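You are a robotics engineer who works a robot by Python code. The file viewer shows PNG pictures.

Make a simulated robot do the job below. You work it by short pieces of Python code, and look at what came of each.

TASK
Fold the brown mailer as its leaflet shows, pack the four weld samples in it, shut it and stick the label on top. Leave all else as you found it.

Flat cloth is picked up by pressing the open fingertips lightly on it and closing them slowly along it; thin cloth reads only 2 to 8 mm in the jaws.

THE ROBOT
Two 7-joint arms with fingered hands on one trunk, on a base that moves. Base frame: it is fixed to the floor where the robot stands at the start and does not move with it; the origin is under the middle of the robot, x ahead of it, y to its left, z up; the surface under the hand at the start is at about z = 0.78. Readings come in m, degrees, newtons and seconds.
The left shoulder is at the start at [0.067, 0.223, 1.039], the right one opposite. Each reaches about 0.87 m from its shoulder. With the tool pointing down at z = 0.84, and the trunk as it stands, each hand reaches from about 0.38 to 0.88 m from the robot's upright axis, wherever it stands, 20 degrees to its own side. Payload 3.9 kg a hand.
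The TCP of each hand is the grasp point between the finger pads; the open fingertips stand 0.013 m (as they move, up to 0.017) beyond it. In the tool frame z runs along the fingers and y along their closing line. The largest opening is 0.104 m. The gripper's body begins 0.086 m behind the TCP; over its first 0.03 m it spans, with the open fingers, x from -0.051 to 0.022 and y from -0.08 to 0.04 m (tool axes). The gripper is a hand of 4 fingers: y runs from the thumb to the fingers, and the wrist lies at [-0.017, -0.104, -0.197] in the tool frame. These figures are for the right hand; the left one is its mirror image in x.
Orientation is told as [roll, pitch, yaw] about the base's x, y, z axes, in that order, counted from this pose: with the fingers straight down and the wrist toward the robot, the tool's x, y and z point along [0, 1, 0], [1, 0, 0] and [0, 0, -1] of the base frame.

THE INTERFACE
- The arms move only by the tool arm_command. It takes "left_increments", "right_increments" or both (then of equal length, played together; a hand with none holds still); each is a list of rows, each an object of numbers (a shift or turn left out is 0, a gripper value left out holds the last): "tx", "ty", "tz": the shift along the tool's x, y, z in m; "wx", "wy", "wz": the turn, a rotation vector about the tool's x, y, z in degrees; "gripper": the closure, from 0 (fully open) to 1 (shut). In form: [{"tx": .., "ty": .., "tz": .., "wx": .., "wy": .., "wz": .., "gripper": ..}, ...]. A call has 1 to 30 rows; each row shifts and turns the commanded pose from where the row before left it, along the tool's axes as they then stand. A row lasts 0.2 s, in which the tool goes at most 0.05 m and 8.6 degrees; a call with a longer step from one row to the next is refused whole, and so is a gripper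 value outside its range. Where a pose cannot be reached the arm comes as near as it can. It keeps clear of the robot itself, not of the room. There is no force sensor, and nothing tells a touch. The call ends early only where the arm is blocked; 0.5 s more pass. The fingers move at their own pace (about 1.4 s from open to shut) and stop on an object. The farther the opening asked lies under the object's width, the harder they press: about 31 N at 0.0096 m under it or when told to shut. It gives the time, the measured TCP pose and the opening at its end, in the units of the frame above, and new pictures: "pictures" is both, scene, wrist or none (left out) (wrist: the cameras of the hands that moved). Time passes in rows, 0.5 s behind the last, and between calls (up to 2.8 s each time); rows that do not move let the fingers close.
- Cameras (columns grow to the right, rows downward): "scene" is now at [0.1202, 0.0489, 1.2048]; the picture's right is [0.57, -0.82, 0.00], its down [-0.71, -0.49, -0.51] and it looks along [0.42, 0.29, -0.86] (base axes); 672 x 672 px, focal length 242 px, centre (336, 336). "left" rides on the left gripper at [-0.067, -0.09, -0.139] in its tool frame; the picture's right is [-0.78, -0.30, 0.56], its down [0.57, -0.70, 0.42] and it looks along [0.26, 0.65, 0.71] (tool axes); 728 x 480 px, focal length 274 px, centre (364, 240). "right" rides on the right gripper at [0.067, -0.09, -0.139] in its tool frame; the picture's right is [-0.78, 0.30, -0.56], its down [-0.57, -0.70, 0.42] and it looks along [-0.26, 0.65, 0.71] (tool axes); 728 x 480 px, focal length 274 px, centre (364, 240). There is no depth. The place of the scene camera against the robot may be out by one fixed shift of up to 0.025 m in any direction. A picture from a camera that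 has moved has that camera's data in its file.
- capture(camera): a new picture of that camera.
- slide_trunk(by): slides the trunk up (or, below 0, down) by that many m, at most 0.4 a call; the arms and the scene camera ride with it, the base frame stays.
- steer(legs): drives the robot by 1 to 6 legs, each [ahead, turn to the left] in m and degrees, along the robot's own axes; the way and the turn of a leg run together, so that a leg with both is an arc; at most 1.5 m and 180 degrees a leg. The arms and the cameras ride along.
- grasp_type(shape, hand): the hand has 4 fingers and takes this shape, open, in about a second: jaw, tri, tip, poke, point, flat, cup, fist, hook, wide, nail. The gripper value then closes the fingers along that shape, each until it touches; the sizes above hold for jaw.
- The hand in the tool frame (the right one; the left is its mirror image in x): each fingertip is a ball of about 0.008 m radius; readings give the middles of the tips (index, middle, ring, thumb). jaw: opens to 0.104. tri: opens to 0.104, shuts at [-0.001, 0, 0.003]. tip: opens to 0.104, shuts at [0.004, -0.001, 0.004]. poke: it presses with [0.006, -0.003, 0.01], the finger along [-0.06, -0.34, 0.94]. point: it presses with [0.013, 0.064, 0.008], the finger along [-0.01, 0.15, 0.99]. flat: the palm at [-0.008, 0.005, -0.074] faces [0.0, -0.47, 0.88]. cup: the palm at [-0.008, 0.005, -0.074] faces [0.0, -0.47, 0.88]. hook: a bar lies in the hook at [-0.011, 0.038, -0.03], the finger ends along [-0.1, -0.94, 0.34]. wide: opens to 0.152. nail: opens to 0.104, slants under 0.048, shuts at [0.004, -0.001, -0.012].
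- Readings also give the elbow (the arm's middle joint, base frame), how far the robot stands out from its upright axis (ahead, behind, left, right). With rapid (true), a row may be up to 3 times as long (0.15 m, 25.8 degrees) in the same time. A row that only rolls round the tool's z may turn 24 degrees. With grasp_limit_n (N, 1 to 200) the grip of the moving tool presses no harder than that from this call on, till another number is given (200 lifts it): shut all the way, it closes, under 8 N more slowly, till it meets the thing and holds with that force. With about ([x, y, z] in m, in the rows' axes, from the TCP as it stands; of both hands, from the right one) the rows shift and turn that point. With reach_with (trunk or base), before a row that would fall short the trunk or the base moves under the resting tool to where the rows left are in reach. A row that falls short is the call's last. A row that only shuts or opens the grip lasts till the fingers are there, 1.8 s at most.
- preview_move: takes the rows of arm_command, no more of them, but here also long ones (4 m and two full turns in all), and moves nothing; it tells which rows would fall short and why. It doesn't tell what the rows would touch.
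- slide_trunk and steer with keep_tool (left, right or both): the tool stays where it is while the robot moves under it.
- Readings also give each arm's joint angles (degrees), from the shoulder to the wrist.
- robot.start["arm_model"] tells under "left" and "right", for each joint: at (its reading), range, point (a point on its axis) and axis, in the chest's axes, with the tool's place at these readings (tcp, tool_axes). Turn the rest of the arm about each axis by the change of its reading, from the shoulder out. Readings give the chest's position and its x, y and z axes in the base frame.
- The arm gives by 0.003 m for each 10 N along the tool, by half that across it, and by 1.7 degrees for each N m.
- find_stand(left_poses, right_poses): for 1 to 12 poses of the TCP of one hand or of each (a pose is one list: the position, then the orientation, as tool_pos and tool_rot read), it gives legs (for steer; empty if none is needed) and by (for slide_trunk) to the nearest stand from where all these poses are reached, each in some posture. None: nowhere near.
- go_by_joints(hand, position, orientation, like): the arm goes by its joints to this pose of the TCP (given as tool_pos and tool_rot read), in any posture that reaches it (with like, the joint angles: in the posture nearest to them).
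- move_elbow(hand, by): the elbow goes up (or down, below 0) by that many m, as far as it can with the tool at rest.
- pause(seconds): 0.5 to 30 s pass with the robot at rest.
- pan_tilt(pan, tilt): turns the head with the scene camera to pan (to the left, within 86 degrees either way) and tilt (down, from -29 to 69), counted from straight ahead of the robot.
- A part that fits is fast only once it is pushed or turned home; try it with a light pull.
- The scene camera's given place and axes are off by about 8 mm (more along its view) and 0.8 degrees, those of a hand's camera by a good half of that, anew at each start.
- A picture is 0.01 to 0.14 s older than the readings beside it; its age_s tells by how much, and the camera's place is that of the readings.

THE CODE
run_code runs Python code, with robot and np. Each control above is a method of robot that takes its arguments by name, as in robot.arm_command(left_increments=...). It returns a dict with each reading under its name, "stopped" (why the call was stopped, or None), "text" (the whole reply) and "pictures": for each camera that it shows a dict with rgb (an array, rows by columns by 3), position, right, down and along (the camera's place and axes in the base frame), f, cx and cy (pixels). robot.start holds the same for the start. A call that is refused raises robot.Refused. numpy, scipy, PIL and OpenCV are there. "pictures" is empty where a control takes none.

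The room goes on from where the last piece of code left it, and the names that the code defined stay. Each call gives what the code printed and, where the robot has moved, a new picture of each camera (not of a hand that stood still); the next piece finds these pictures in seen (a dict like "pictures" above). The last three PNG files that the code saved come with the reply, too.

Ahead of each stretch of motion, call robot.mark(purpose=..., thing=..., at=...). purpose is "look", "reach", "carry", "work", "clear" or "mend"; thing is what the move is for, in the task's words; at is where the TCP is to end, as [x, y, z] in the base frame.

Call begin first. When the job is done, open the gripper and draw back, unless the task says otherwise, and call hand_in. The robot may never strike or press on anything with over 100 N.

Request:
begin()

```text
The code runs in /workdir/runs/start0.
t: 0.0
left_tool_pos: [0.4055, 0.4703, 0.8731]
left_tool_rot: [0.0, 0.1, 0.0]
left_gripper_width: 0.1035
left_shape: jaw
left_fingertips: [[-0.012, 0.0586, 0.0033], [0.0107, 0.0601, 0.0037], [0.0348, 0.0599, 0.0002], [0.0005, -0.0604, 0.0017]]
left_joint angles: [-8.0, 39.5, 38.8, 133.3, 55.4, -100.5, 3.4]
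left_elbow: [0.0561, 0.4226, 0.8254]
right_tool_pos: [0.5005, 0.0655, 0.9337]
right_tool_rot: [0.0, 0.0, 0.0]
right_gripper_width: 0.1038
right_shape: jaw
right_fingertips: [[0.0114, 0.0587, 0.0027], [-0.0103, 0.06, 0.0037], [-0.035, 0.059, 0.0001], [0.0001, -0.0598, 0.0012]]
right_joint angles: [93.5, 40.1, -65.2, 101.0, -115.0, 91.3, -101.5]
right_elbow: [0.3652, -0.2915, 1.1133]
trunk travel left (down, up): [-0.492, 0.448]
robot x, y, heading: [0.0002, 0.001, -0.2]
stands out: [0.578, 0.235, 0.523, 0.351]
chest position: [0.0, -0.0007, 1.0392]
chest axes: [[1.0, 0.0, -0.0001], [0.0, 1.0, -0.0001], [0.0001, 0.0001, 1.0]]
head pan, tilt: [34.9, 59.4]
at 0 s; pictures: scene, right, left
```

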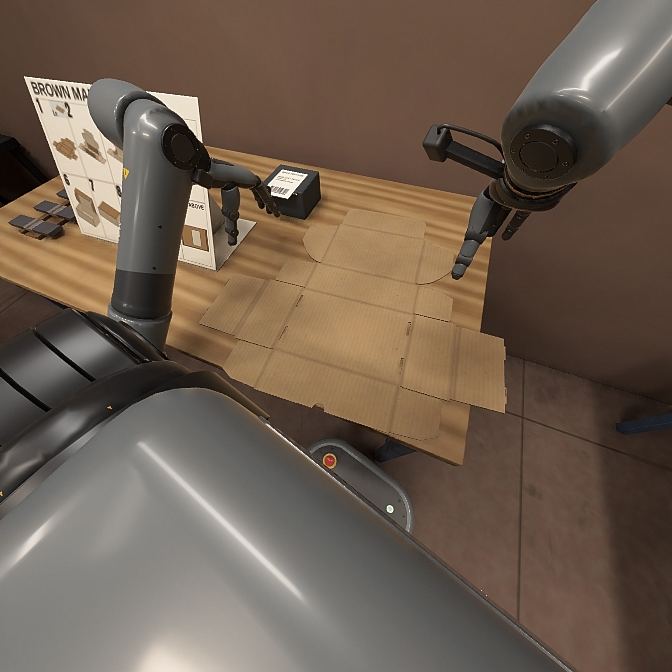

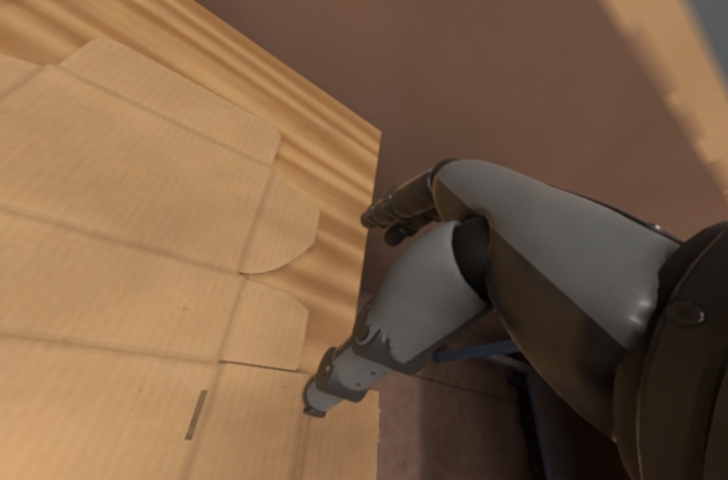

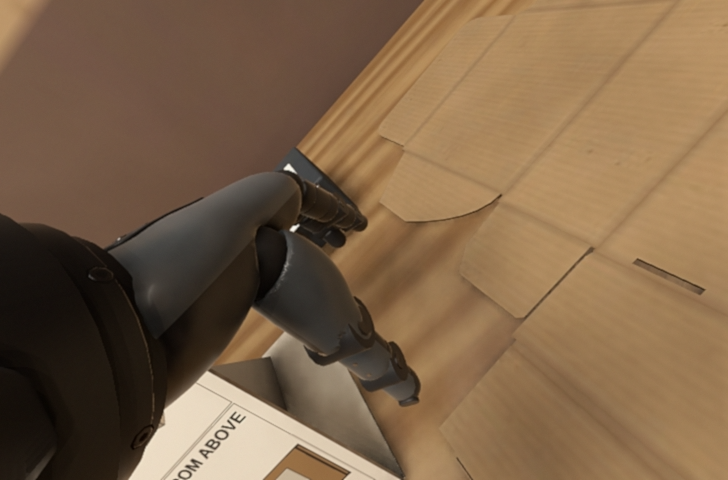

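```python
import numpy as np, json
from PIL import Image
S=robot.start
for k,v in S.items():
    if k not in('pictures','text'): print(k, v)
for c,p in S['pictures'].items():
    print(c,{k:(v if k!='rgb' else v.shape) for k,v in p.items()})
im=Image.fromarray(S['pictures']['scene']['rgb'])
im.crop((0,60,330,300)).resize((1320,960),Image.LANCZOS).save('a.png')
im.crop((180,180,530,470)).resize((1400,1160),Image.LANCZOS).save('b.png')
```

```text
stopped None
t 0.0
left_tool_pos [0.4055, 0.4703, 0.8731]
left_tool_rot [0.0, 0.1, 0.0]
left_gripper_width 0.1035
left_shape jaw
left_fingertips [[-0.012, 0.0586, 0.0033], [0.0107, 0.0601, 0.0037], [0.0348, 0.0599, 0.0002], [0.0005, -0.0604, 0.0017]]
left_joint angles [-8.0, 39.5, 38.8, 133.3, 55.4, -100.5, 3.4]
left_elbow [0.0561, 0.4226, 0.8254]
right_tool_pos [0.5005, 0.0655, 0.9337]
right_tool_rot [0.0, 0.0, 0.0]
right_gripper_width 0.1038
right_shape jaw
right_fingertips [[0.0114, 0.0587, 0.0027], [-0.0103, 0.06, 0.0037], [-0.035, 0.059, 0.0001], [0.0001, -0.0598, 0.0012]]
right_joint angles [93.5, 40.1, -65.2, 101.0, -115.0, 91.3, -101.5]
right_elbow [0.3652, -0.2915, 1.1133]
trunk travel left (down, up) [-0.492, 0.448]
robot x, y, heading [0.0002, 0.001, -0.2]
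stands out [0.578, 0.235, 0.523, 0.351]
chest position [0.0, -0.0007, 1.0392]
chest axes [[1.0, 0.0, -0.0001], [0.0, 1.0, -0.0001], [0.0001, 0.0001, 1.0]]
head pan, tilt [34.9, 59.4]
arm_model {'left': {'at': [-8.04, 39.47, 38.82, 133.31, 55.36, -100.5, 3.38], 'range': [[-66.0, 170.0], [-23.0, 147.0], [-147.0, 147.0], [2.0, 144.0], [-164.0, 164.0], [-115.0, 115.0], [-172.0, 172.0]], 'point': [[0.0699, 0.1534, 0.0001], [0.067, 0.2228, 0.0003], [0.0558, 0.2778, -0.0659], [0.0536, 0.4213, -0.2117], [0.1407, 0.4392, -0.142], [0.2999, 0.4872, 0.0309], [0.333, 0.4872, -0.013]], 'axis': [[0.0, -0.9553, -0.2957], [0.9902, 0.0413, -0.1334], [0.1293, -0.6331, 0.7632], [0.5795, -0.5763, -0.5762], [-0.6742, 0.0582, -0.7363], [-0.0472, -0.9982, -0.0356], [-0.6019, 0.0, 0.7986]], 'slides': [False, False, False, False, False, False, False], 'tcp': [0.4044, 0.4704, -0.1657], 'tool_axes': [[0.0001, 1.0, 0.0001], [1.0, -0.0001, 0.0001], [0.0001, 0.0001, -1.0]]}, 'right': {'at': [93.48, 40.14, -65.21, 101.03, -114.97, 91.27, -101.52], 'range': [[-66.0, 170.0], [-23.0, 147.0], [-147.0, 147.0], [2.0, 144.0], [-164.0, 164.0], [-115.0, 115.0], [-172.0, 172.0]], 'point': [[0.0699, -0.1537, 0.0001], [0.0904, -0.2168, 0.0209], [0.1701, -0.2477, 0.0355], [0.3659, -0.2921, 0.0748], [0.4106, -0.1903, 0.0958], [0.3962, 0.049, 0.0915], [0.4293, 0.049, 0.0476]], 'axis': [[0.0, -0.9554, 0.2954], [0.0608, -0.2948, -0.9536], [0.9191, -0.356, 0.1687], [-0.2184, -0.1042, 0.9703], [0.1459, 0.9796, 0.1381], [-0.7825, 0.1997, -0.5898], [0.602, 0.0003, -0.7985]], 'slides': [False, False, False, False, False, False, False], 'tcp': [0.5007, 0.0659, -0.105], 'tool_axes': [[-0.0002, 1.0, 0.0002], [1.0, 0.0002, 0.0002], [0.0002, 0.0002, -1.0]]}}
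scene {'position': array([0.1202, 0.0489, 1.2048]), 'right': array([ 0.5715, -0.8206,  0.    ]), 'down': array([-0.7064, -0.492 , -0.5089]), 'along': array([ 0.4176,  0.2908, -0.8608]), 'f': 242.0, 'cx': 336.0, 'cy': 336.0, 'age_s': 0.031, 'rgb': (672, 672, 3)}
right {'position': array([0.4118, 0.1328, 1.0726]), 'right': array([ 0.2968, -0.7761,  0.5563]), 'down': array([-0.7016, -0.5725, -0.4242]), 'along': array([ 0.6477, -0.2644, -0.7145]), 'f': 273.7, 'cx': 364.0, 'cy': 240.0, 'age_s': 0.035, 'rgb': (480, 728, 3)}
left {'position': array([0.315 , 0.405 , 1.0114]), 'right': array([-0.2961, -0.7756, -0.5575]), 'down': array([-0.7008,  0.573 , -0.425 ]), 'along': array([ 0.649 ,  0.2649, -0.7132]), 'f': 273.7, 'cx': 364.0, 'cy': 240.0, 'age_s': 0.014, 'rgb': (480, 728, 3)}
at 0 s; pictures: a.png, b.png
```

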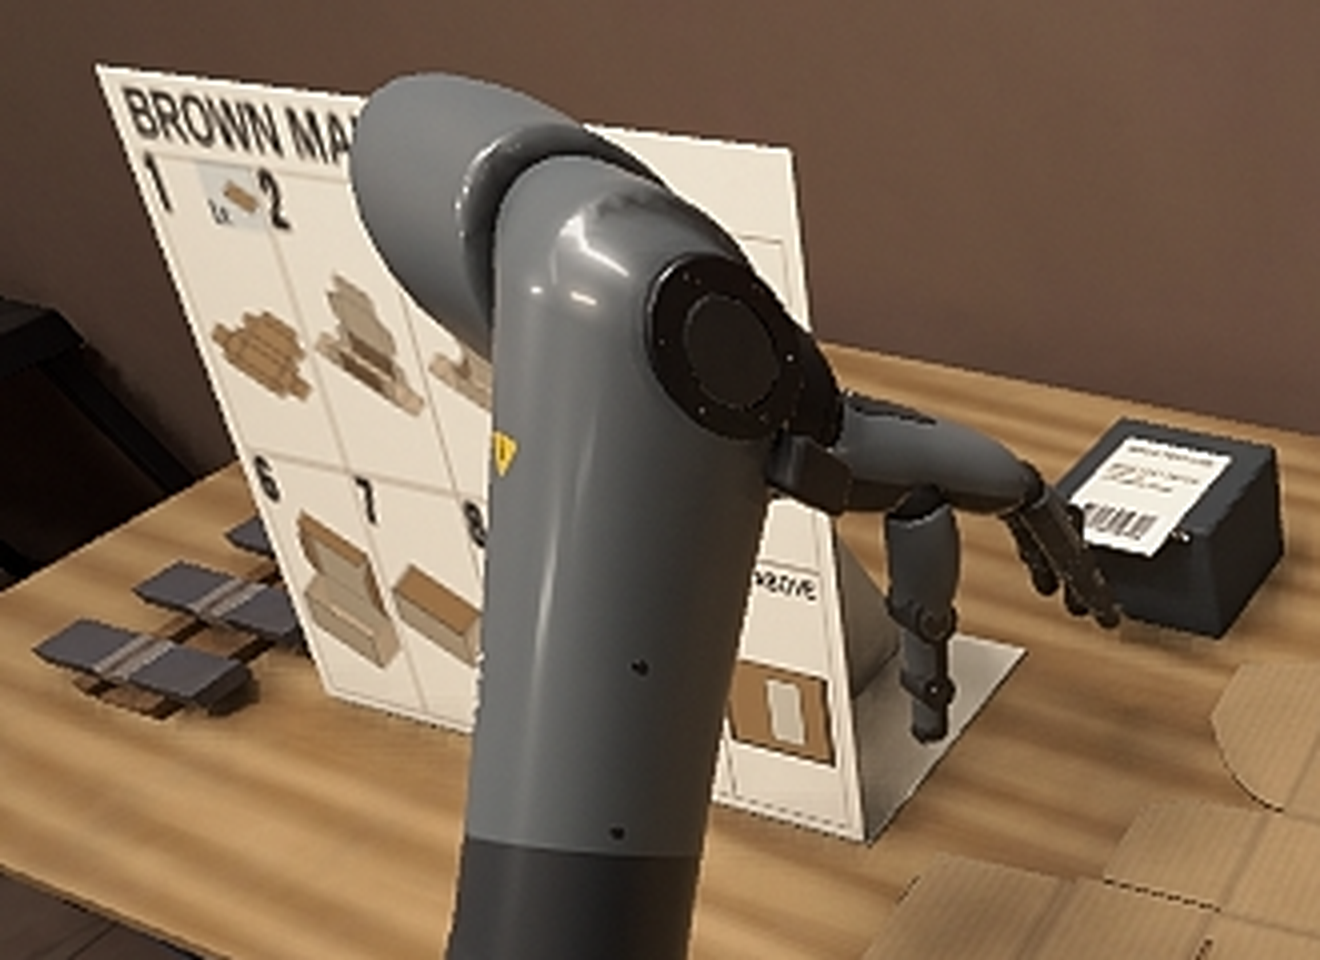

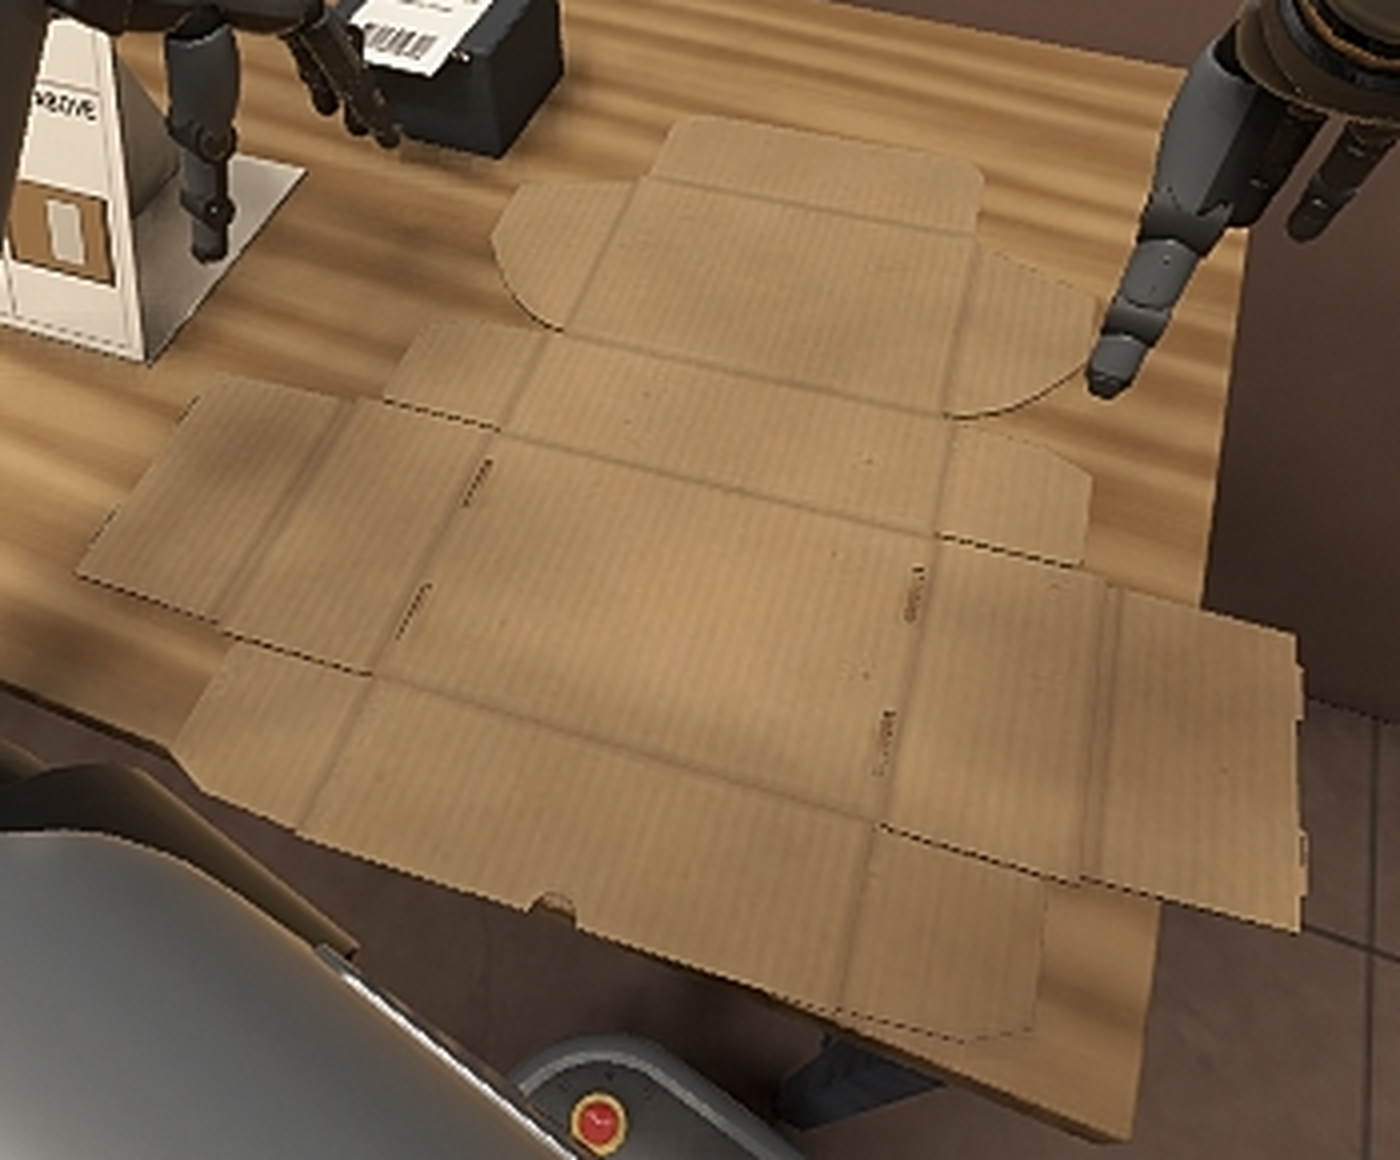

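```python
import cv2
from scipy.spatial.transform import Rotation as Rot
from PIL import ImageDraw
def ray(p,u,v):
    d=p['along']+p['right']*(u-p['cx'])/p['f']+p['down']*(v-p['cy'])/p['f']
    return d
def onz(p,u,v,z):
    d=ray(p,u,v); t=(z-p['position'][2])/d[2]
    return p['position']+t*d
def proj(p,X):
    X=np.asarray(X,float)-p['position']
    zz=X@p['along']
    return np.stack([p['cx']+p['f']*(X@p['right'])/zz,p['cy']+p['f']*(X@p['down'])/zz],-1)
def ortho(p,z,x0,x1,y0,y1,res=0.001,grid=0.05,name=None):
    xs=np.arange(x1,x0,-res); ys=np.arange(y1,y0,-res)
    X,Y=np.meshgrid(xs,ys,indexing='ij')
    P=np.stack([X,Y,np.full_like(X,z)],-1)
    uv=proj(p,P).astype(np.float32)
    behind=((P-p['position'])@p['along'])<=0
    uv[behind]=-10
    img=cv2.remap(p['rgb'],uv[...,0],uv[...,1],cv2.INTER_CUBIC)
    im=Image.fromarray(img); d=ImageDraw.Draw(im,'RGBA')
    if grid:
        for x in np.arange(np.ceil(x0/grid)*grid,x1,grid):
            r=(x1-x)/res; d.line([(0,r),(im.width,r)],fill=(0,255,255,60)); d.text((2,r),f'{x:.2f}',fill=(0,255,255,255))
        for y in np.arange(np.ceil(y0/grid)*grid,y1,grid):
            c=(y1-y)/res; d.line([(c,0),(c,im.height)],fill=(0,255,255,60)); d.text((c+2,2),f'{y:.2f}',fill=(0,255,255,255))
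    if name: im.save(name)
    return im
P0=S['pictures']
ortho(P0['scene'],0.78,0.1,0.9,-0.2,1.2,0.001,name='a.png')
ortho(P0['right'],0.78,0.2,0.9,-0.2,0.6,0.0008,name='b.png')
ortho(P0['left'],0.78,0.2,0.9,-0.2,0.6,0.0008,name='c.png')
```

```text
at 0 s; pictures: a.png, b.png, c.png
```

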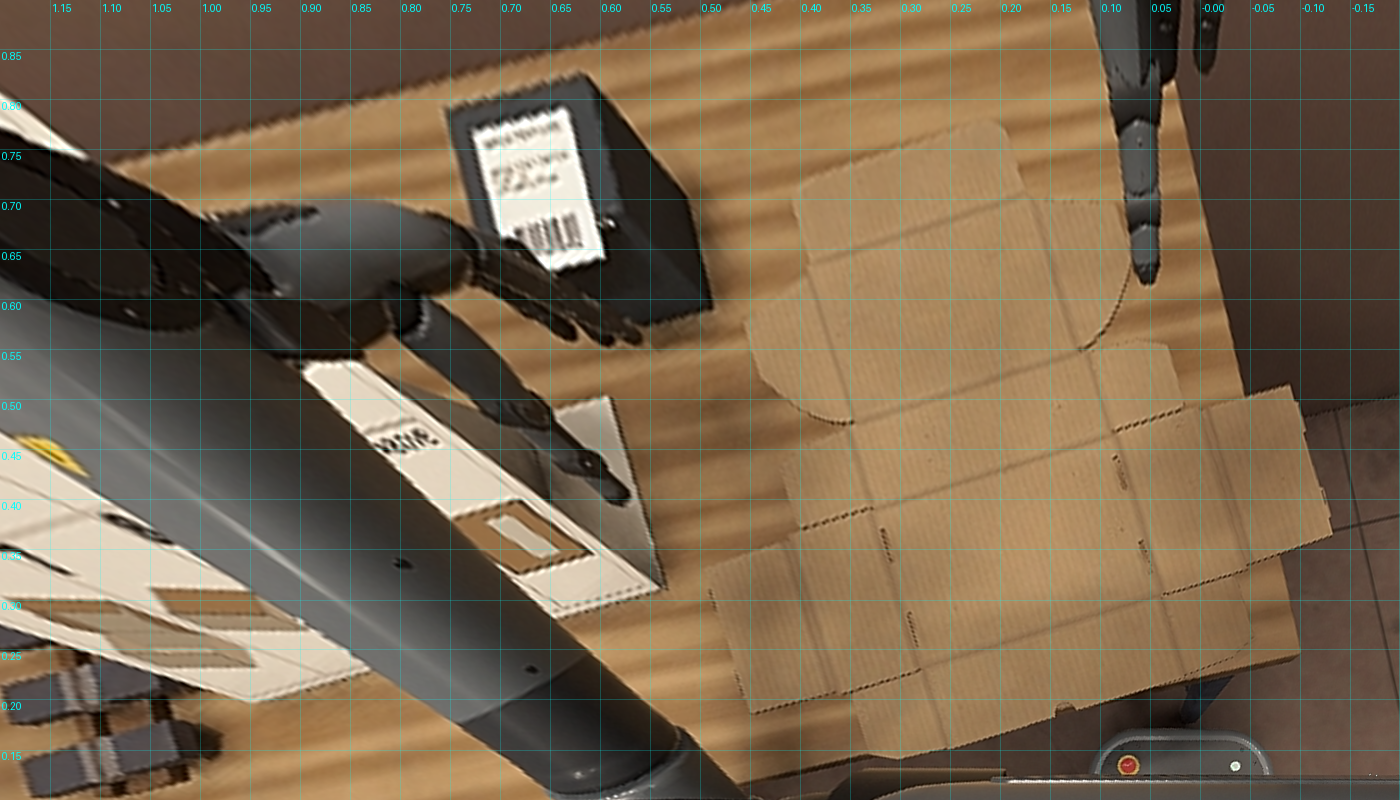

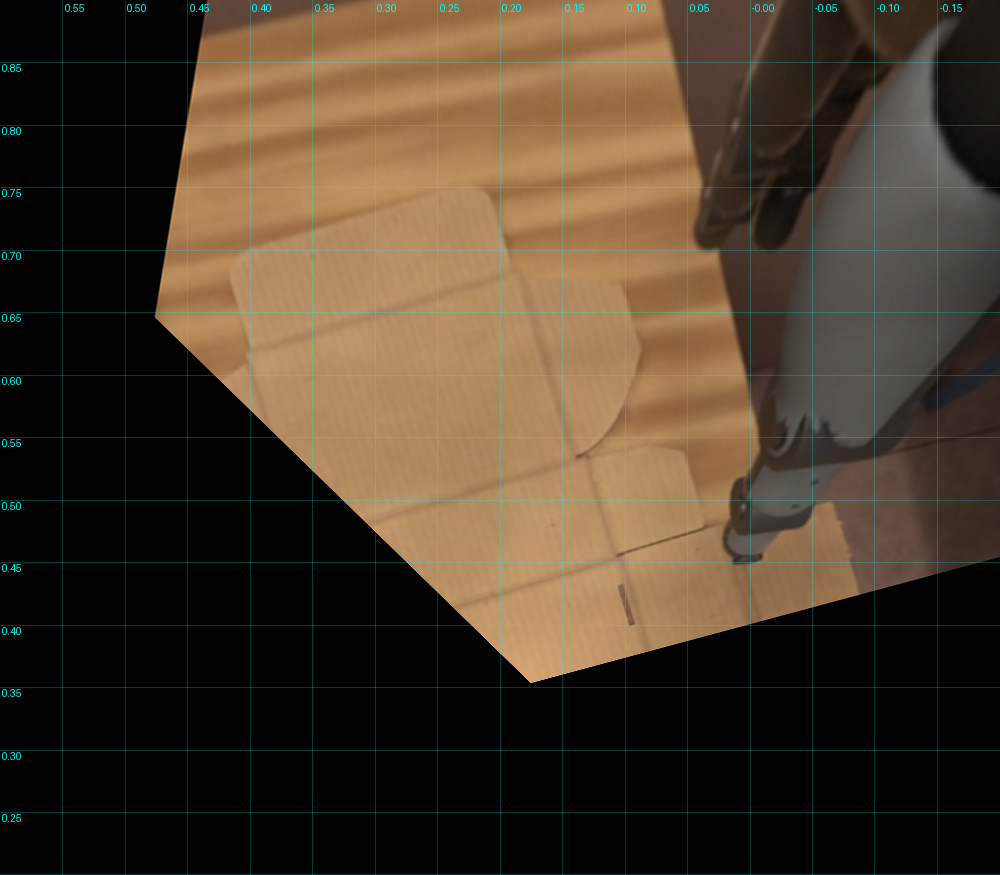

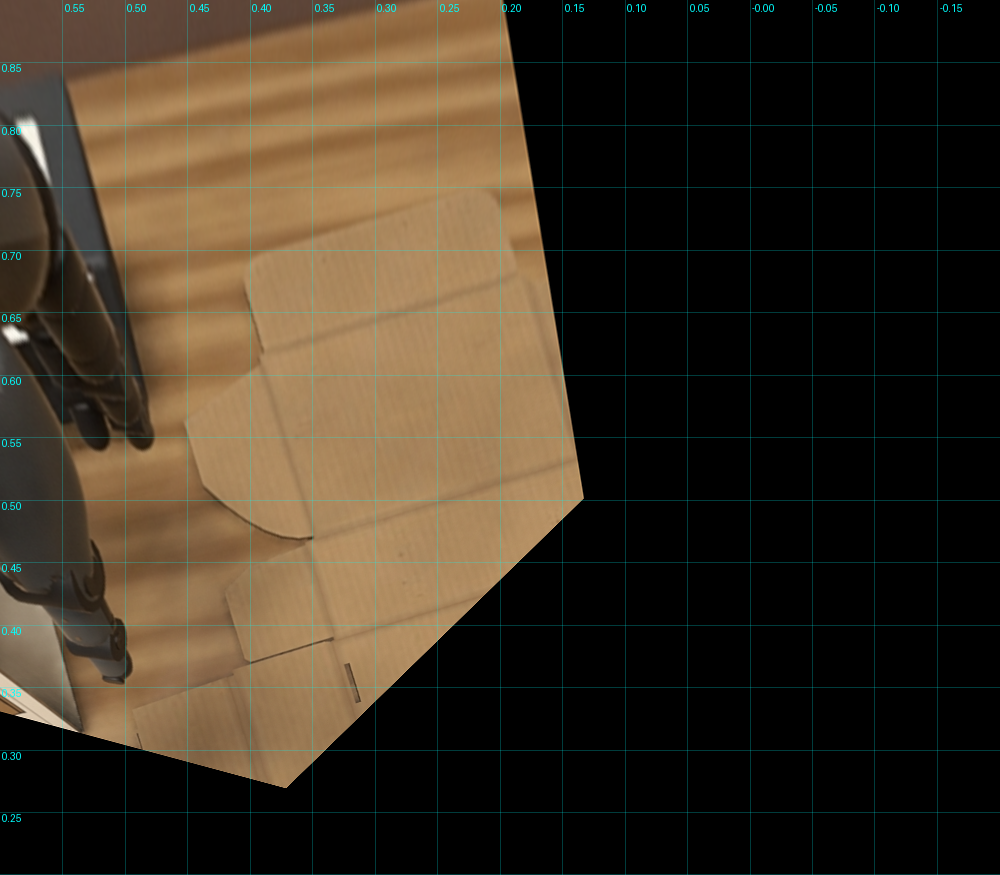

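```python
def up(p,box,s,name=None,grid=20):
    x0,y0,x1,y1=box
    im=Image.fromarray(p['rgb']).crop(box).resize((int((x1-x0)*s),int((y1-y0)*s)),Image.BICUBIC)
    d=ImageDraw.Draw(im,'RGBA')
    if grid:
        for x in range(int(np.ceil(x0/grid)*grid),x1,grid):
            c=(x-x0+0.5)*s; d.line([(c,0),(c,im.height)],fill=(0,255,255,45)); d.text((c+2,2),str(x),fill=(0,255,255,255))
        for y in range(int(np.ceil(y0/grid)*grid),y1,grid):
            r=(y-y0+0.5)*s; d.line([(0,r),(im.width,r)],fill=(0,255,255,45)); d.text((2,r+1),str(y),fill=(0,255,255,255))
    if name: im.save(name)
    return im
def tri(obs):
    A=np.zeros((3,3)); b=np.zeros(3)
    for p,u,v in obs:
        d=ray(p,u,v); d=d/np.linalg.norm(d); M=np.eye(3)-np.outer(d,d); A+=M; b+=M@p['position']
    X=np.linalg.solve(A,b)
    return X,[np.round(proj(p,X)-[u,v],1) for p,u,v in obs]
up(P0['right'],(0,20,400,480),2.6,'a.png')
up(P0['left'],(340,0,728,480),2.6,'b.png')
up(P0['scene'],(190,195,520,450),4.2,'c.png')
sc=P0['scene']
for uv in [(216,270),(82,233),(256,222)]: print(onz(sc,*uv,0.78))
```

```text
[0.31251437 0.53834987 0.78      ]
[0.19828791 0.94669818 0.78      ]
[0.50421497 0.59187206 0.78      ]
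at 0 s; pictures: a.png, b.png, c.png
```

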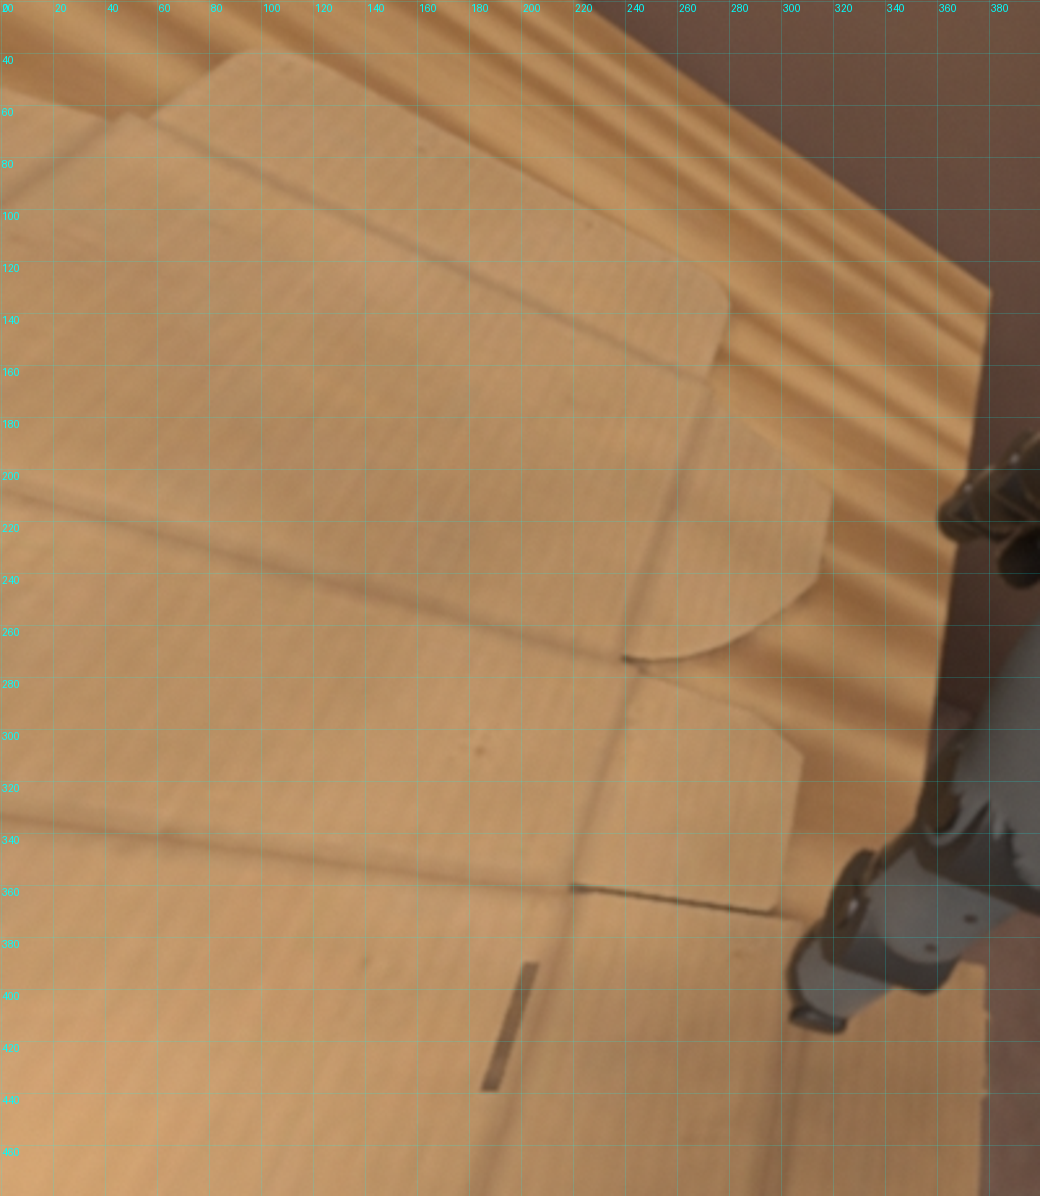

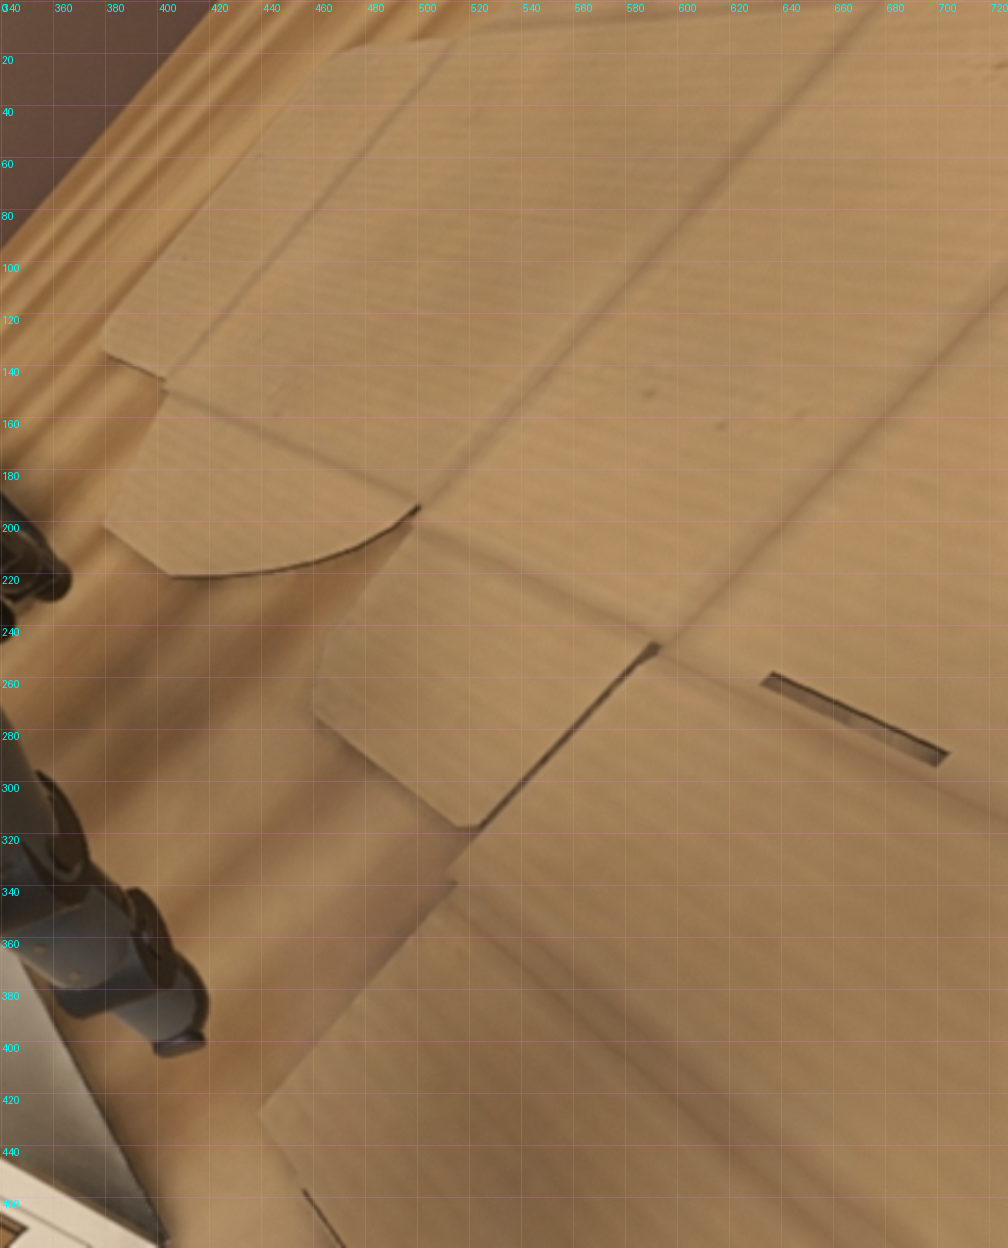

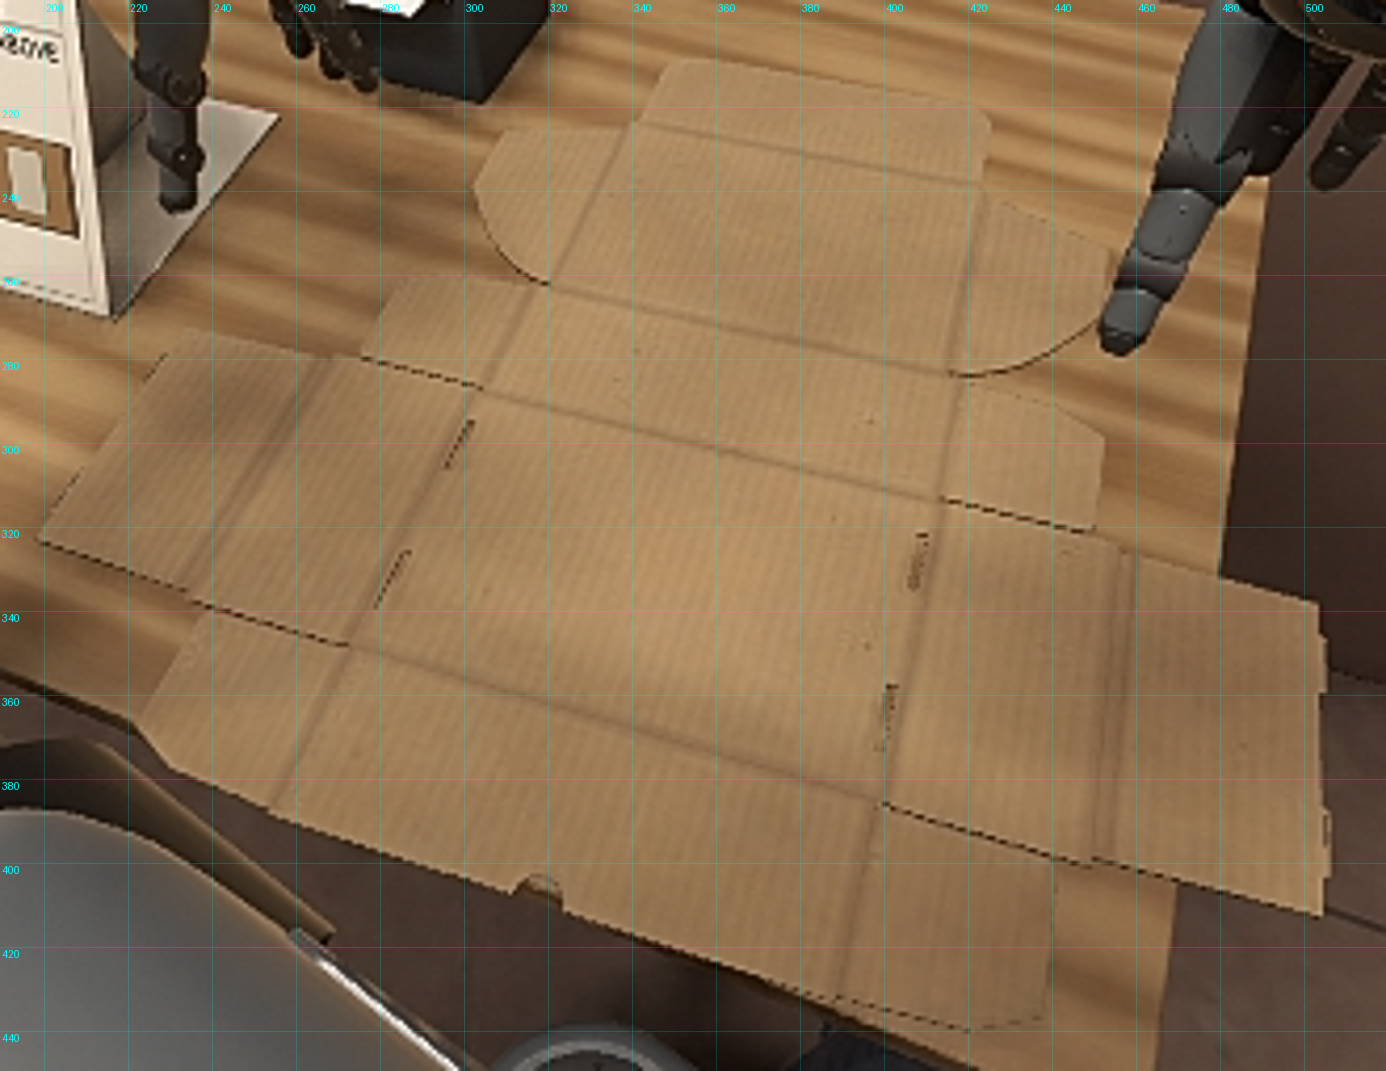

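```python
R_,L_=P0['right'],P0['left']
print(tri([(R_,48,65),(L_,404,149)]))
print(tri([(R_,161.5,77),(L_,411,99)]))
print(tri([(R_,271,167),(L_,516,12)]))
print(tri([(R_,184,308),(sc,396.5,295)]))
print(tri([(L_,589,151),(sc,341,278)]))
print(tri([(R_,219,361),(sc,413.5,313.3)]))
print(tri([(L_,593,249),(sc,304,286.7)]))

# arm model
AM=S['arm_model']
def rodr(a,th):
    return Rot.from_rotvec(np.asarray(a)/np.linalg.norm(a)*th).as_matrix()
def fk_chest(h,q,full=False):
    m=AM[h]; Rm=np.eye(3); t=np.zeros(3); pts=[]; axs=[]
    for i in range(7):
        a=np.array(m['axis'][i]); p=np.array(m['point'][i])
        pts.append(Rm@p+t); axs.append(Rm@a)
        Ri=rodr(a,np.radians(q[i]-m['at'][i])); ti=p-Ri@p
        t=Rm@ti+t; Rm=Rm@Ri
    pos=Rm@np.array(m['tcp'])+t; Rt=Rm@np.array(m['tool_axes']).T
    return (pos,Rt,np.array(pts),np.array(axs)) if full else (pos,Rt)
R0=np.array([[0,1,0],[1,0,0],[0,0,-1.]]).T
def rpy2R(r): return Rot.from_euler('xyz',r,degrees=True).as_matrix()@R0
def R2rpy(R): return Rot.from_matrix(R@R0.T).as_euler('xyz',degrees=True)
print(fk_chest('right',S['right_joint angles']))
print(fk_chest('left',[0,0,0,2,0,0,0],True)[2])
print(fk_chest('right',[0,0,0,2,0,0,0],True)[2])
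print(fk_chest('right',[0,0,0,2,0,0,0]))
```

```text
(array([0.60707482, 0.39245655, 0.78707361]), [array([-0.1,  3. ]), array([-1.8, -1.1])])
(array([0.68499042, 0.34314243, 0.78686369]), [array([-0.3,  2.5]), array([-1.7, -1.1])])
(array([0.67726644, 0.1875696 , 0.78555373]), [array([-0.2,  0.6]), array([-0.6, -0.3])])
(array([0.47882615, 0.14778879, 0.79460368]), [array([11.7,  3.6]), array([-4.1, -1.4])])
(array([0.46351549, 0.27589017, 0.77569422]), [array([-2.1, -3.6]), array([-0.8,  1.2])])
(array([0.45755144, 0.09709134, 0.78875984]), [array([13.1,  2.1]), array([-5.2, -1. ])])
(array([0.39228683, 0.33189049, 0.776102  ]), [array([-1.6, -3.6]), array([-0.9,  0.8])])
(array([ 0.50078062,  0.06607413, -0.104836  ]), array([[ 1.69595012e-04,  9.99999749e-01,  7.43510423e-04],
       [ 1.00000001e+00, -1.69671333e-04,  1.56355807e-04],
       [ 1.56521944e-04,  7.43443893e-04, -9.99999751e-01]]))
[[ 6.99000000e-02  1.53400000e-01  1.00000000e-04]
 [ 6.98719691e-02  2.22860847e-01  1.03426774e-04]
 [ 6.99027048e-02  2.22939370e-01 -8.66886978e-02]
 [ 9.96914609e-02  2.22924966e-01 -2.89092650e-01]
 [ 7.37869077e-02  2.22940190e-01 -3.99064755e-01]
 [ 8.19248179e-02  2.84569664e-01 -6.30751251e-01]
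 [ 8.38628797e-02  2.84579404e-01 -6.85697259e-01]]
[[ 6.99000000e-02 -1.53700000e-01  1.00000000e-04]
 [ 6.98859237e-02 -2.23230567e-01  1.01881984e-04]
 [ 6.98628661e-02 -2.23238779e-01 -8.66163941e-02]
 [ 9.96739507e-02 -2.23200693e-01 -2.89013992e-01]
 [ 7.36988128e-02 -2.23186718e-01 -3.99139475e-01]
 [ 8.17994823e-02 -2.84748978e-01 -6.30731374e-01]
 [ 8.37429190e-02 -2.84733678e-01 -6.85677191e-01]]
(array([ 0.05469219, -0.26785393, -0.85163339]), array([[-2.48334679e-05,  8.19229348e-01, -5.73466055e-01],
       [ 1.00000003e+00,  1.07703455e-04,  1.10459290e-04],
       [ 1.52265592e-04, -5.73466079e-01, -8.19229364e-01]]))
at 0 s; pictures: none, as the robot has not moved
```

```python
from scipy.optimize import least_squares
def ik(h,pos,R,q0,w=0.0005):
    rg=np.array(AM[h]['range'],float); q0=np.clip(np.array(q0,float),rg[:,0]+.5,rg[:,1]-.5)
    def f(q):
        p,Rt=fk_chest(h,q)
        return np.r_[(p-pos)*100,Rot.from_matrix(Rt@R.T).as_rotvec()*20,w*(q-q0)]
    r=least_squares(f,q0,bounds=(rg[:,0],rg[:,1]),max_nfev=60)
    p,Rt=fk_chest(h,r.x)
    return r.x,np.linalg.norm(p-pos),np.degrees(np.linalg.norm(Rot.from_matrix(Rt@R.T).as_rotvec()))
def Rz(a): return Rot.from_euler('z',a,degrees=True).as_matrix()
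def Ry(a): return Rot.from_euler('y',a,degrees=True).as_matrix()
def Rx(a): return Rot.from_euler('x',a,degrees=True).as_matrix()
def ori(yaw,tilt=0,roll=0):
    # yaw about z; tilt>0: fingers lean forward (away from the wrist side); roll about the hand's forward axis
    return Rz(yaw)@Rx(roll)@Ry(-tilt)@R0
print(ori(0,45)[:,2])
for Dist in (0.5,0.56):
  for tz in (0,0.15,0.25):
    print('Dist',Dist,'trunk',tz)
    for nm,(dx,y,z),o in [('side-under',(0,-0.30,0.78),(90,45)),('side-pinch',(0,-0.12,0.82),(90,0)),('front',(-0.15,-0.03,0.78),(10,60)),('press',(0,-0.03,0.79),(20,0)),('behind',(0.12,-0.1,0.83),(100,50)),('pinchfront',(-0.08,-0.03,0.83),(0,0)),('lidtop',(0.08,-0.03,1.0),(10,20))]:
        q,e,er=ik('right',np.array([Dist+dx,y,z-1.039-tz]),ori(*o),[20,30,-20,90,-40,60,0])
        el=fk_chest('right',q,True)[2][3]+[0,0,1.039+tz]
        print('  ',nm,np.round(q),round(e,3),round(er,1),np.round(el,2))
```

```text
[ 0.70710678  0.         -0.70710678]
Dist 0.5 trunk 0
   side-under [ 22.  62. -33.  62. -28.  92.  70.] 0.0 0.0 [ 0.18 -0.46  0.91]
   side-pinch [ 52.  67. -52.  96. -68.  67. 120.] 0.0 0.0 [ 0.26 -0.45  1.  ]
   front [-66.   0. -52. 133. -10.  19. -27.] 0.0 0.0 [-0.19 -0.15  0.9 ]
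   press [ 25.  24. -40. 126.  16. -93.  38.] 0.0 0.0 [ 0.22 -0.31  0.8 ]
   behind [ 56.  34. -55.  32. -23.  94.  72.] 0.0 0.0 [ 0.33 -0.32  0.93]
   pinchfront [  -1.  -20.  -43.  128.  -39. -105.   17.] 0.0 0.0 [ 0.09 -0.11  0.77]
   lidtop [  43.    0.  -21.  118.   -5. -102.   24.] 0.0 0.0 [ 0.29 -0.18  0.84]
Dist 0.5 trunk 0.15
   side-under [ 32.  39. -41.  19. -38. 106.  48.] 0.0 0.0 [ 0.25 -0.37  1.01]
   side-pinch [ 39.  56. -54.  86. -77.  59. 109.] 0.0 0.0 [ 0.25 -0.43  1.07]
   front [-50.   1. -41. 106.   5.  36. -28.] 0.0 0.0 [-0.14 -0.18  0.98]
   press [  8.  16. -41. 110.   0. -72.  28.] 0.0 0.0 [ 0.13 -0.28  0.91]
   behind [  63.   22. -147.   19.   61.   97.   45.] 0.015 4.8 [ 0.34 -0.27  1.06]
   pinchfront [-25. -20. -41. 118. -42. -72.  17.] 0.0 0.0 [-0.01 -0.1   0.94]
   lidtop [ 14. -17. -23. 115. -23. -77.   9.] 0.0 0.0 [ 0.16 -0.12  0.93]
Dist 0.5 trunk 0.25
   side-under [  43.   35. -147.   19.   59.   99.   27.] 0.021 6.7 [ 0.26 -0.36  1.11]
   side-pinch [ 32.  44. -51.  72. -83.  57.  99.] 0.0 0.0 [ 0.24 -0.39  1.12]
   front [-38.  -4. -35.  80.   5.  50. -23.] 0.0 0.0 [-0.08 -0.17  1.04]
   press [  3.  11. -41.  94.  -5. -55.  27.] 0.0 0.0 [ 0.11 -0.26  1.  ]
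   behind [  57.   20. -147.   20.   62.   87.   37.] 0.038 12.4 [ 0.32 -0.27  1.13]
   pinchfront [-27. -17. -35. 105. -40. -56.  24.] 0.0 0.0 [-0.02 -0.12  1.03]
   lidtop [  4.  -9. -28. 109. -22. -62.  17.] 0.0 0.0 [ 0.12 -0.16  1.01]
Dist 0.56 trunk 0
   side-under [ 37.  51. -37.  39. -33. 100.  69.] 0.0 0.0 [ 0.25 -0.42  0.91]
   side-pinch [ 58.  58. -54.  80. -68.  71. 115.] 0.0 0.0 [ 0.29 -0.42  0.99]
   front [-55.  -7. -48. 130.  -6.  10. -28.] 0.0 0.0 [-0.14 -0.13  0.85]
   press [ 30.  19. -35. 114.  17. -90.  31.] 0.0 0.0 [ 0.25 -0.29  0.81]
   behind [  76.   26. -147.   19.   64.   99.   58.] 0.015 4.7 [ 0.36 -0.27  0.97]
   pinchfront [   9.  -23.  -31.  119.  -35. -102.   15.] 0.0 0.0 [ 0.13 -0.09  0.79]
   lidtop [ 49.   1. -17. 106.  -2. -95.  23.] 0.0 0.0 [ 0.31 -0.18  0.87]
Dist 0.56 trunk 0.15
   side-under [  52.   38. -147.   19.   59.  103.   37.] 0.013 4.1 [ 0.29 -0.36  1.04]
   side-pinch [ 45.  47. -52.  69. -77.  65. 103.] 0.0 0.0 [ 0.28 -0.39  1.06]
   front [-45. -11. -33.  99. -12.  32. -14.] 0.0 0.0 [-0.1  -0.13  0.97]
   press [ 16.  12. -36.  99.   5. -69.  24.] 0.0 0.0 [ 0.18 -0.26  0.92]
   behind [  66.   22. -147.   20.   64.   89.   46.] 0.038 12.3 [ 0.34 -0.27  1.07]
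   pinchfront [ -4.  -8. -36. 111. -28. -80.  29.] 0.0 0.0 [ 0.08 -0.17  0.9 ]
   lidtop [ 25. -14. -16. 103. -18. -74.  11.] 0.0 0.0 [ 0.21 -0.13  0.95]
Dist 0.56 trunk 0.25
   side-under [  47.   35. -146.   19.   61.   92.   30.] 0.038 12.3 [ 0.27 -0.35  1.12]
   side-pinch [ 41.  37. -55.  54. -77.  60.  91.] 0.0 0.0 [ 0.28 -0.35  1.13]
   front [-30.  -9. -28.  75.   0.  46. -19.] 0.0 0.0 [-0.05 -0.16  1.03]
   press [ 16.  14. -43.  84.   3. -53.  30.] 0.0 0.0 [ 0.17 -0.27  1.02]
   behind [  60.   20. -147.   20.   65.   80.   38.] 0.061 19.3 [ 0.33 -0.27  1.14]
   pinchfront [-11. -12. -31.  97. -33. -61.  29.] 0.0 0.0 [ 0.05 -0.15  1.01]
   lidtop [ 16.  -5. -24.  98. -16. -60.  21.] 0.0 0.0 [ 0.18 -0.18  1.02]
at 0 s; pictures: none, as the robot has not moved
```

```python
robot.mark(purpose="reach",thing="brown mailer",at=[0.12,0.56,0.873])
r=robot.steer(legs=[[-0.11,0],[-0.03,16]])
print(r['text'])
last=r
```

```text
t: 2.5
left_tool_pos: [0.1185, 0.5608, 0.8726]
left_tool_rot: [0.0, 0.1, 16.2]
left_gripper_width: 0.1035
left_shape: jaw
left_fingertips: [[-0.012, 0.0586, 0.0033], [0.0107, 0.0601, 0.0037], [0.0348, 0.0599, 0.0002], [0.0005, -0.0604, 0.0017]]
left_joint angles: [-8.0, 39.5, 38.7, 133.2, 55.3, -100.5, 3.4]
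left_elbow: [-0.2042, 0.4191, 0.8263]
right_tool_pos: [0.3242, 0.1991, 0.9332]
right_tool_rot: [0.0, 0.0, 16.3]
right_gripper_width: 0.1038
right_shape: jaw
right_fingertips: [[0.0114, 0.0587, 0.0027], [-0.0103, 0.06, 0.0037], [-0.0352, 0.0603, 0.0001], [0.0001, -0.0598, 0.0012]]
right_joint angles: [93.5, 40.1, -65.2, 100.9, -115.0, 91.2, -101.6]
right_elbow: [0.2948, -0.1796, 1.1118]
trunk travel left (down, up): [-0.492, 0.448]
robot x, y, heading: [-0.1412, 0.002, 16.3]
stands out: [0.578, 0.242, 0.524, 0.351]
chest position: [-0.1379, -0.0038, 1.0388]
chest axes: [[0.9602, 0.2795, 0.0004], [-0.2795, 0.9602, -0.0005], [-0.0005, 0.0004, 1.0]]
head pan, tilt: [34.9, 59.4]
at 2 s; pictures: scene, right, left
```

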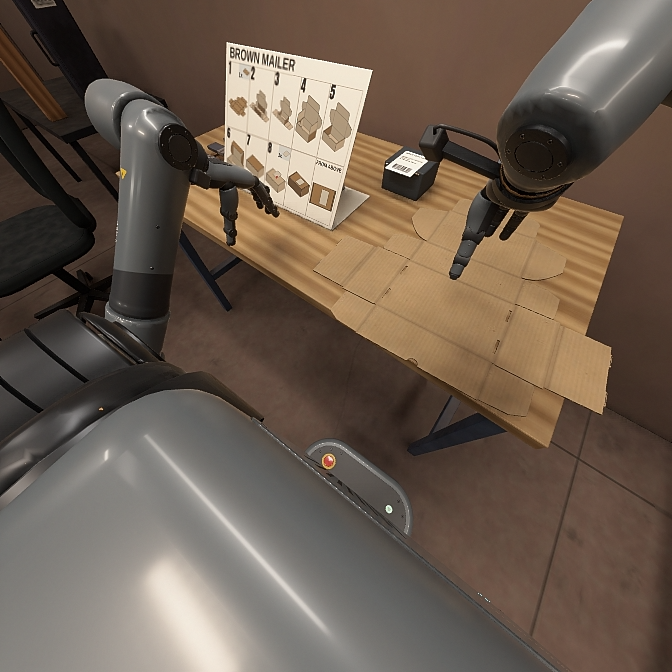

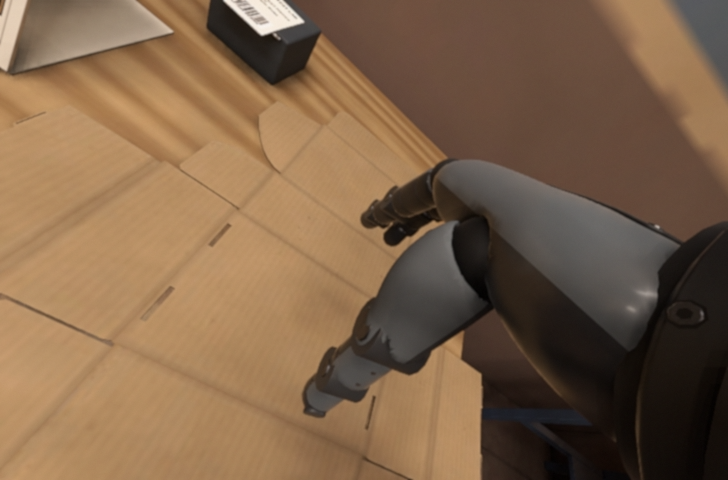

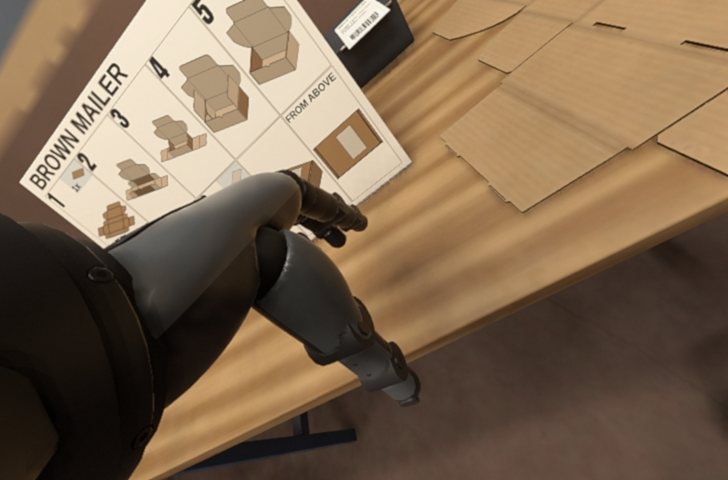

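```python
P1=dict(seen)
def avgcap(cam,n=6):
    acc=None
    for i in range(n):
        p=robot.capture(camera=cam)['pictures'][cam]
        acc=p['rgb'].astype(float) if acc is None else acc+p['rgb']
    p=dict(p); p['rgb']=(acc/n).astype(np.uint8); return p
def rect(p,quad,W,H,name):
    M=cv2.getPerspectiveTransform(np.float32([[0,0],[W,0],[W,H],[0,H]]),np.float32(quad))
    img=cv2.warpPerspective(p['rgb'],M,(W,H),flags=cv2.INTER_CUBIC|cv2.WARP_INVERSE_MAP)
    Image.fromarray(img).save(name)
rect(P1['scene'],[(226,42),(372,69),(331,229),(226,187)],1400,1030,'a.png')
rect(P1['left'],[(19,182),(222,-105),(412,162),(190,325)],1400,1030,'b.png')
up(P1['left'],(80,0,420,260),4,'c.png',grid=0)
```

```text
at 2 s; pictures: a.png, b.png, c.png
```

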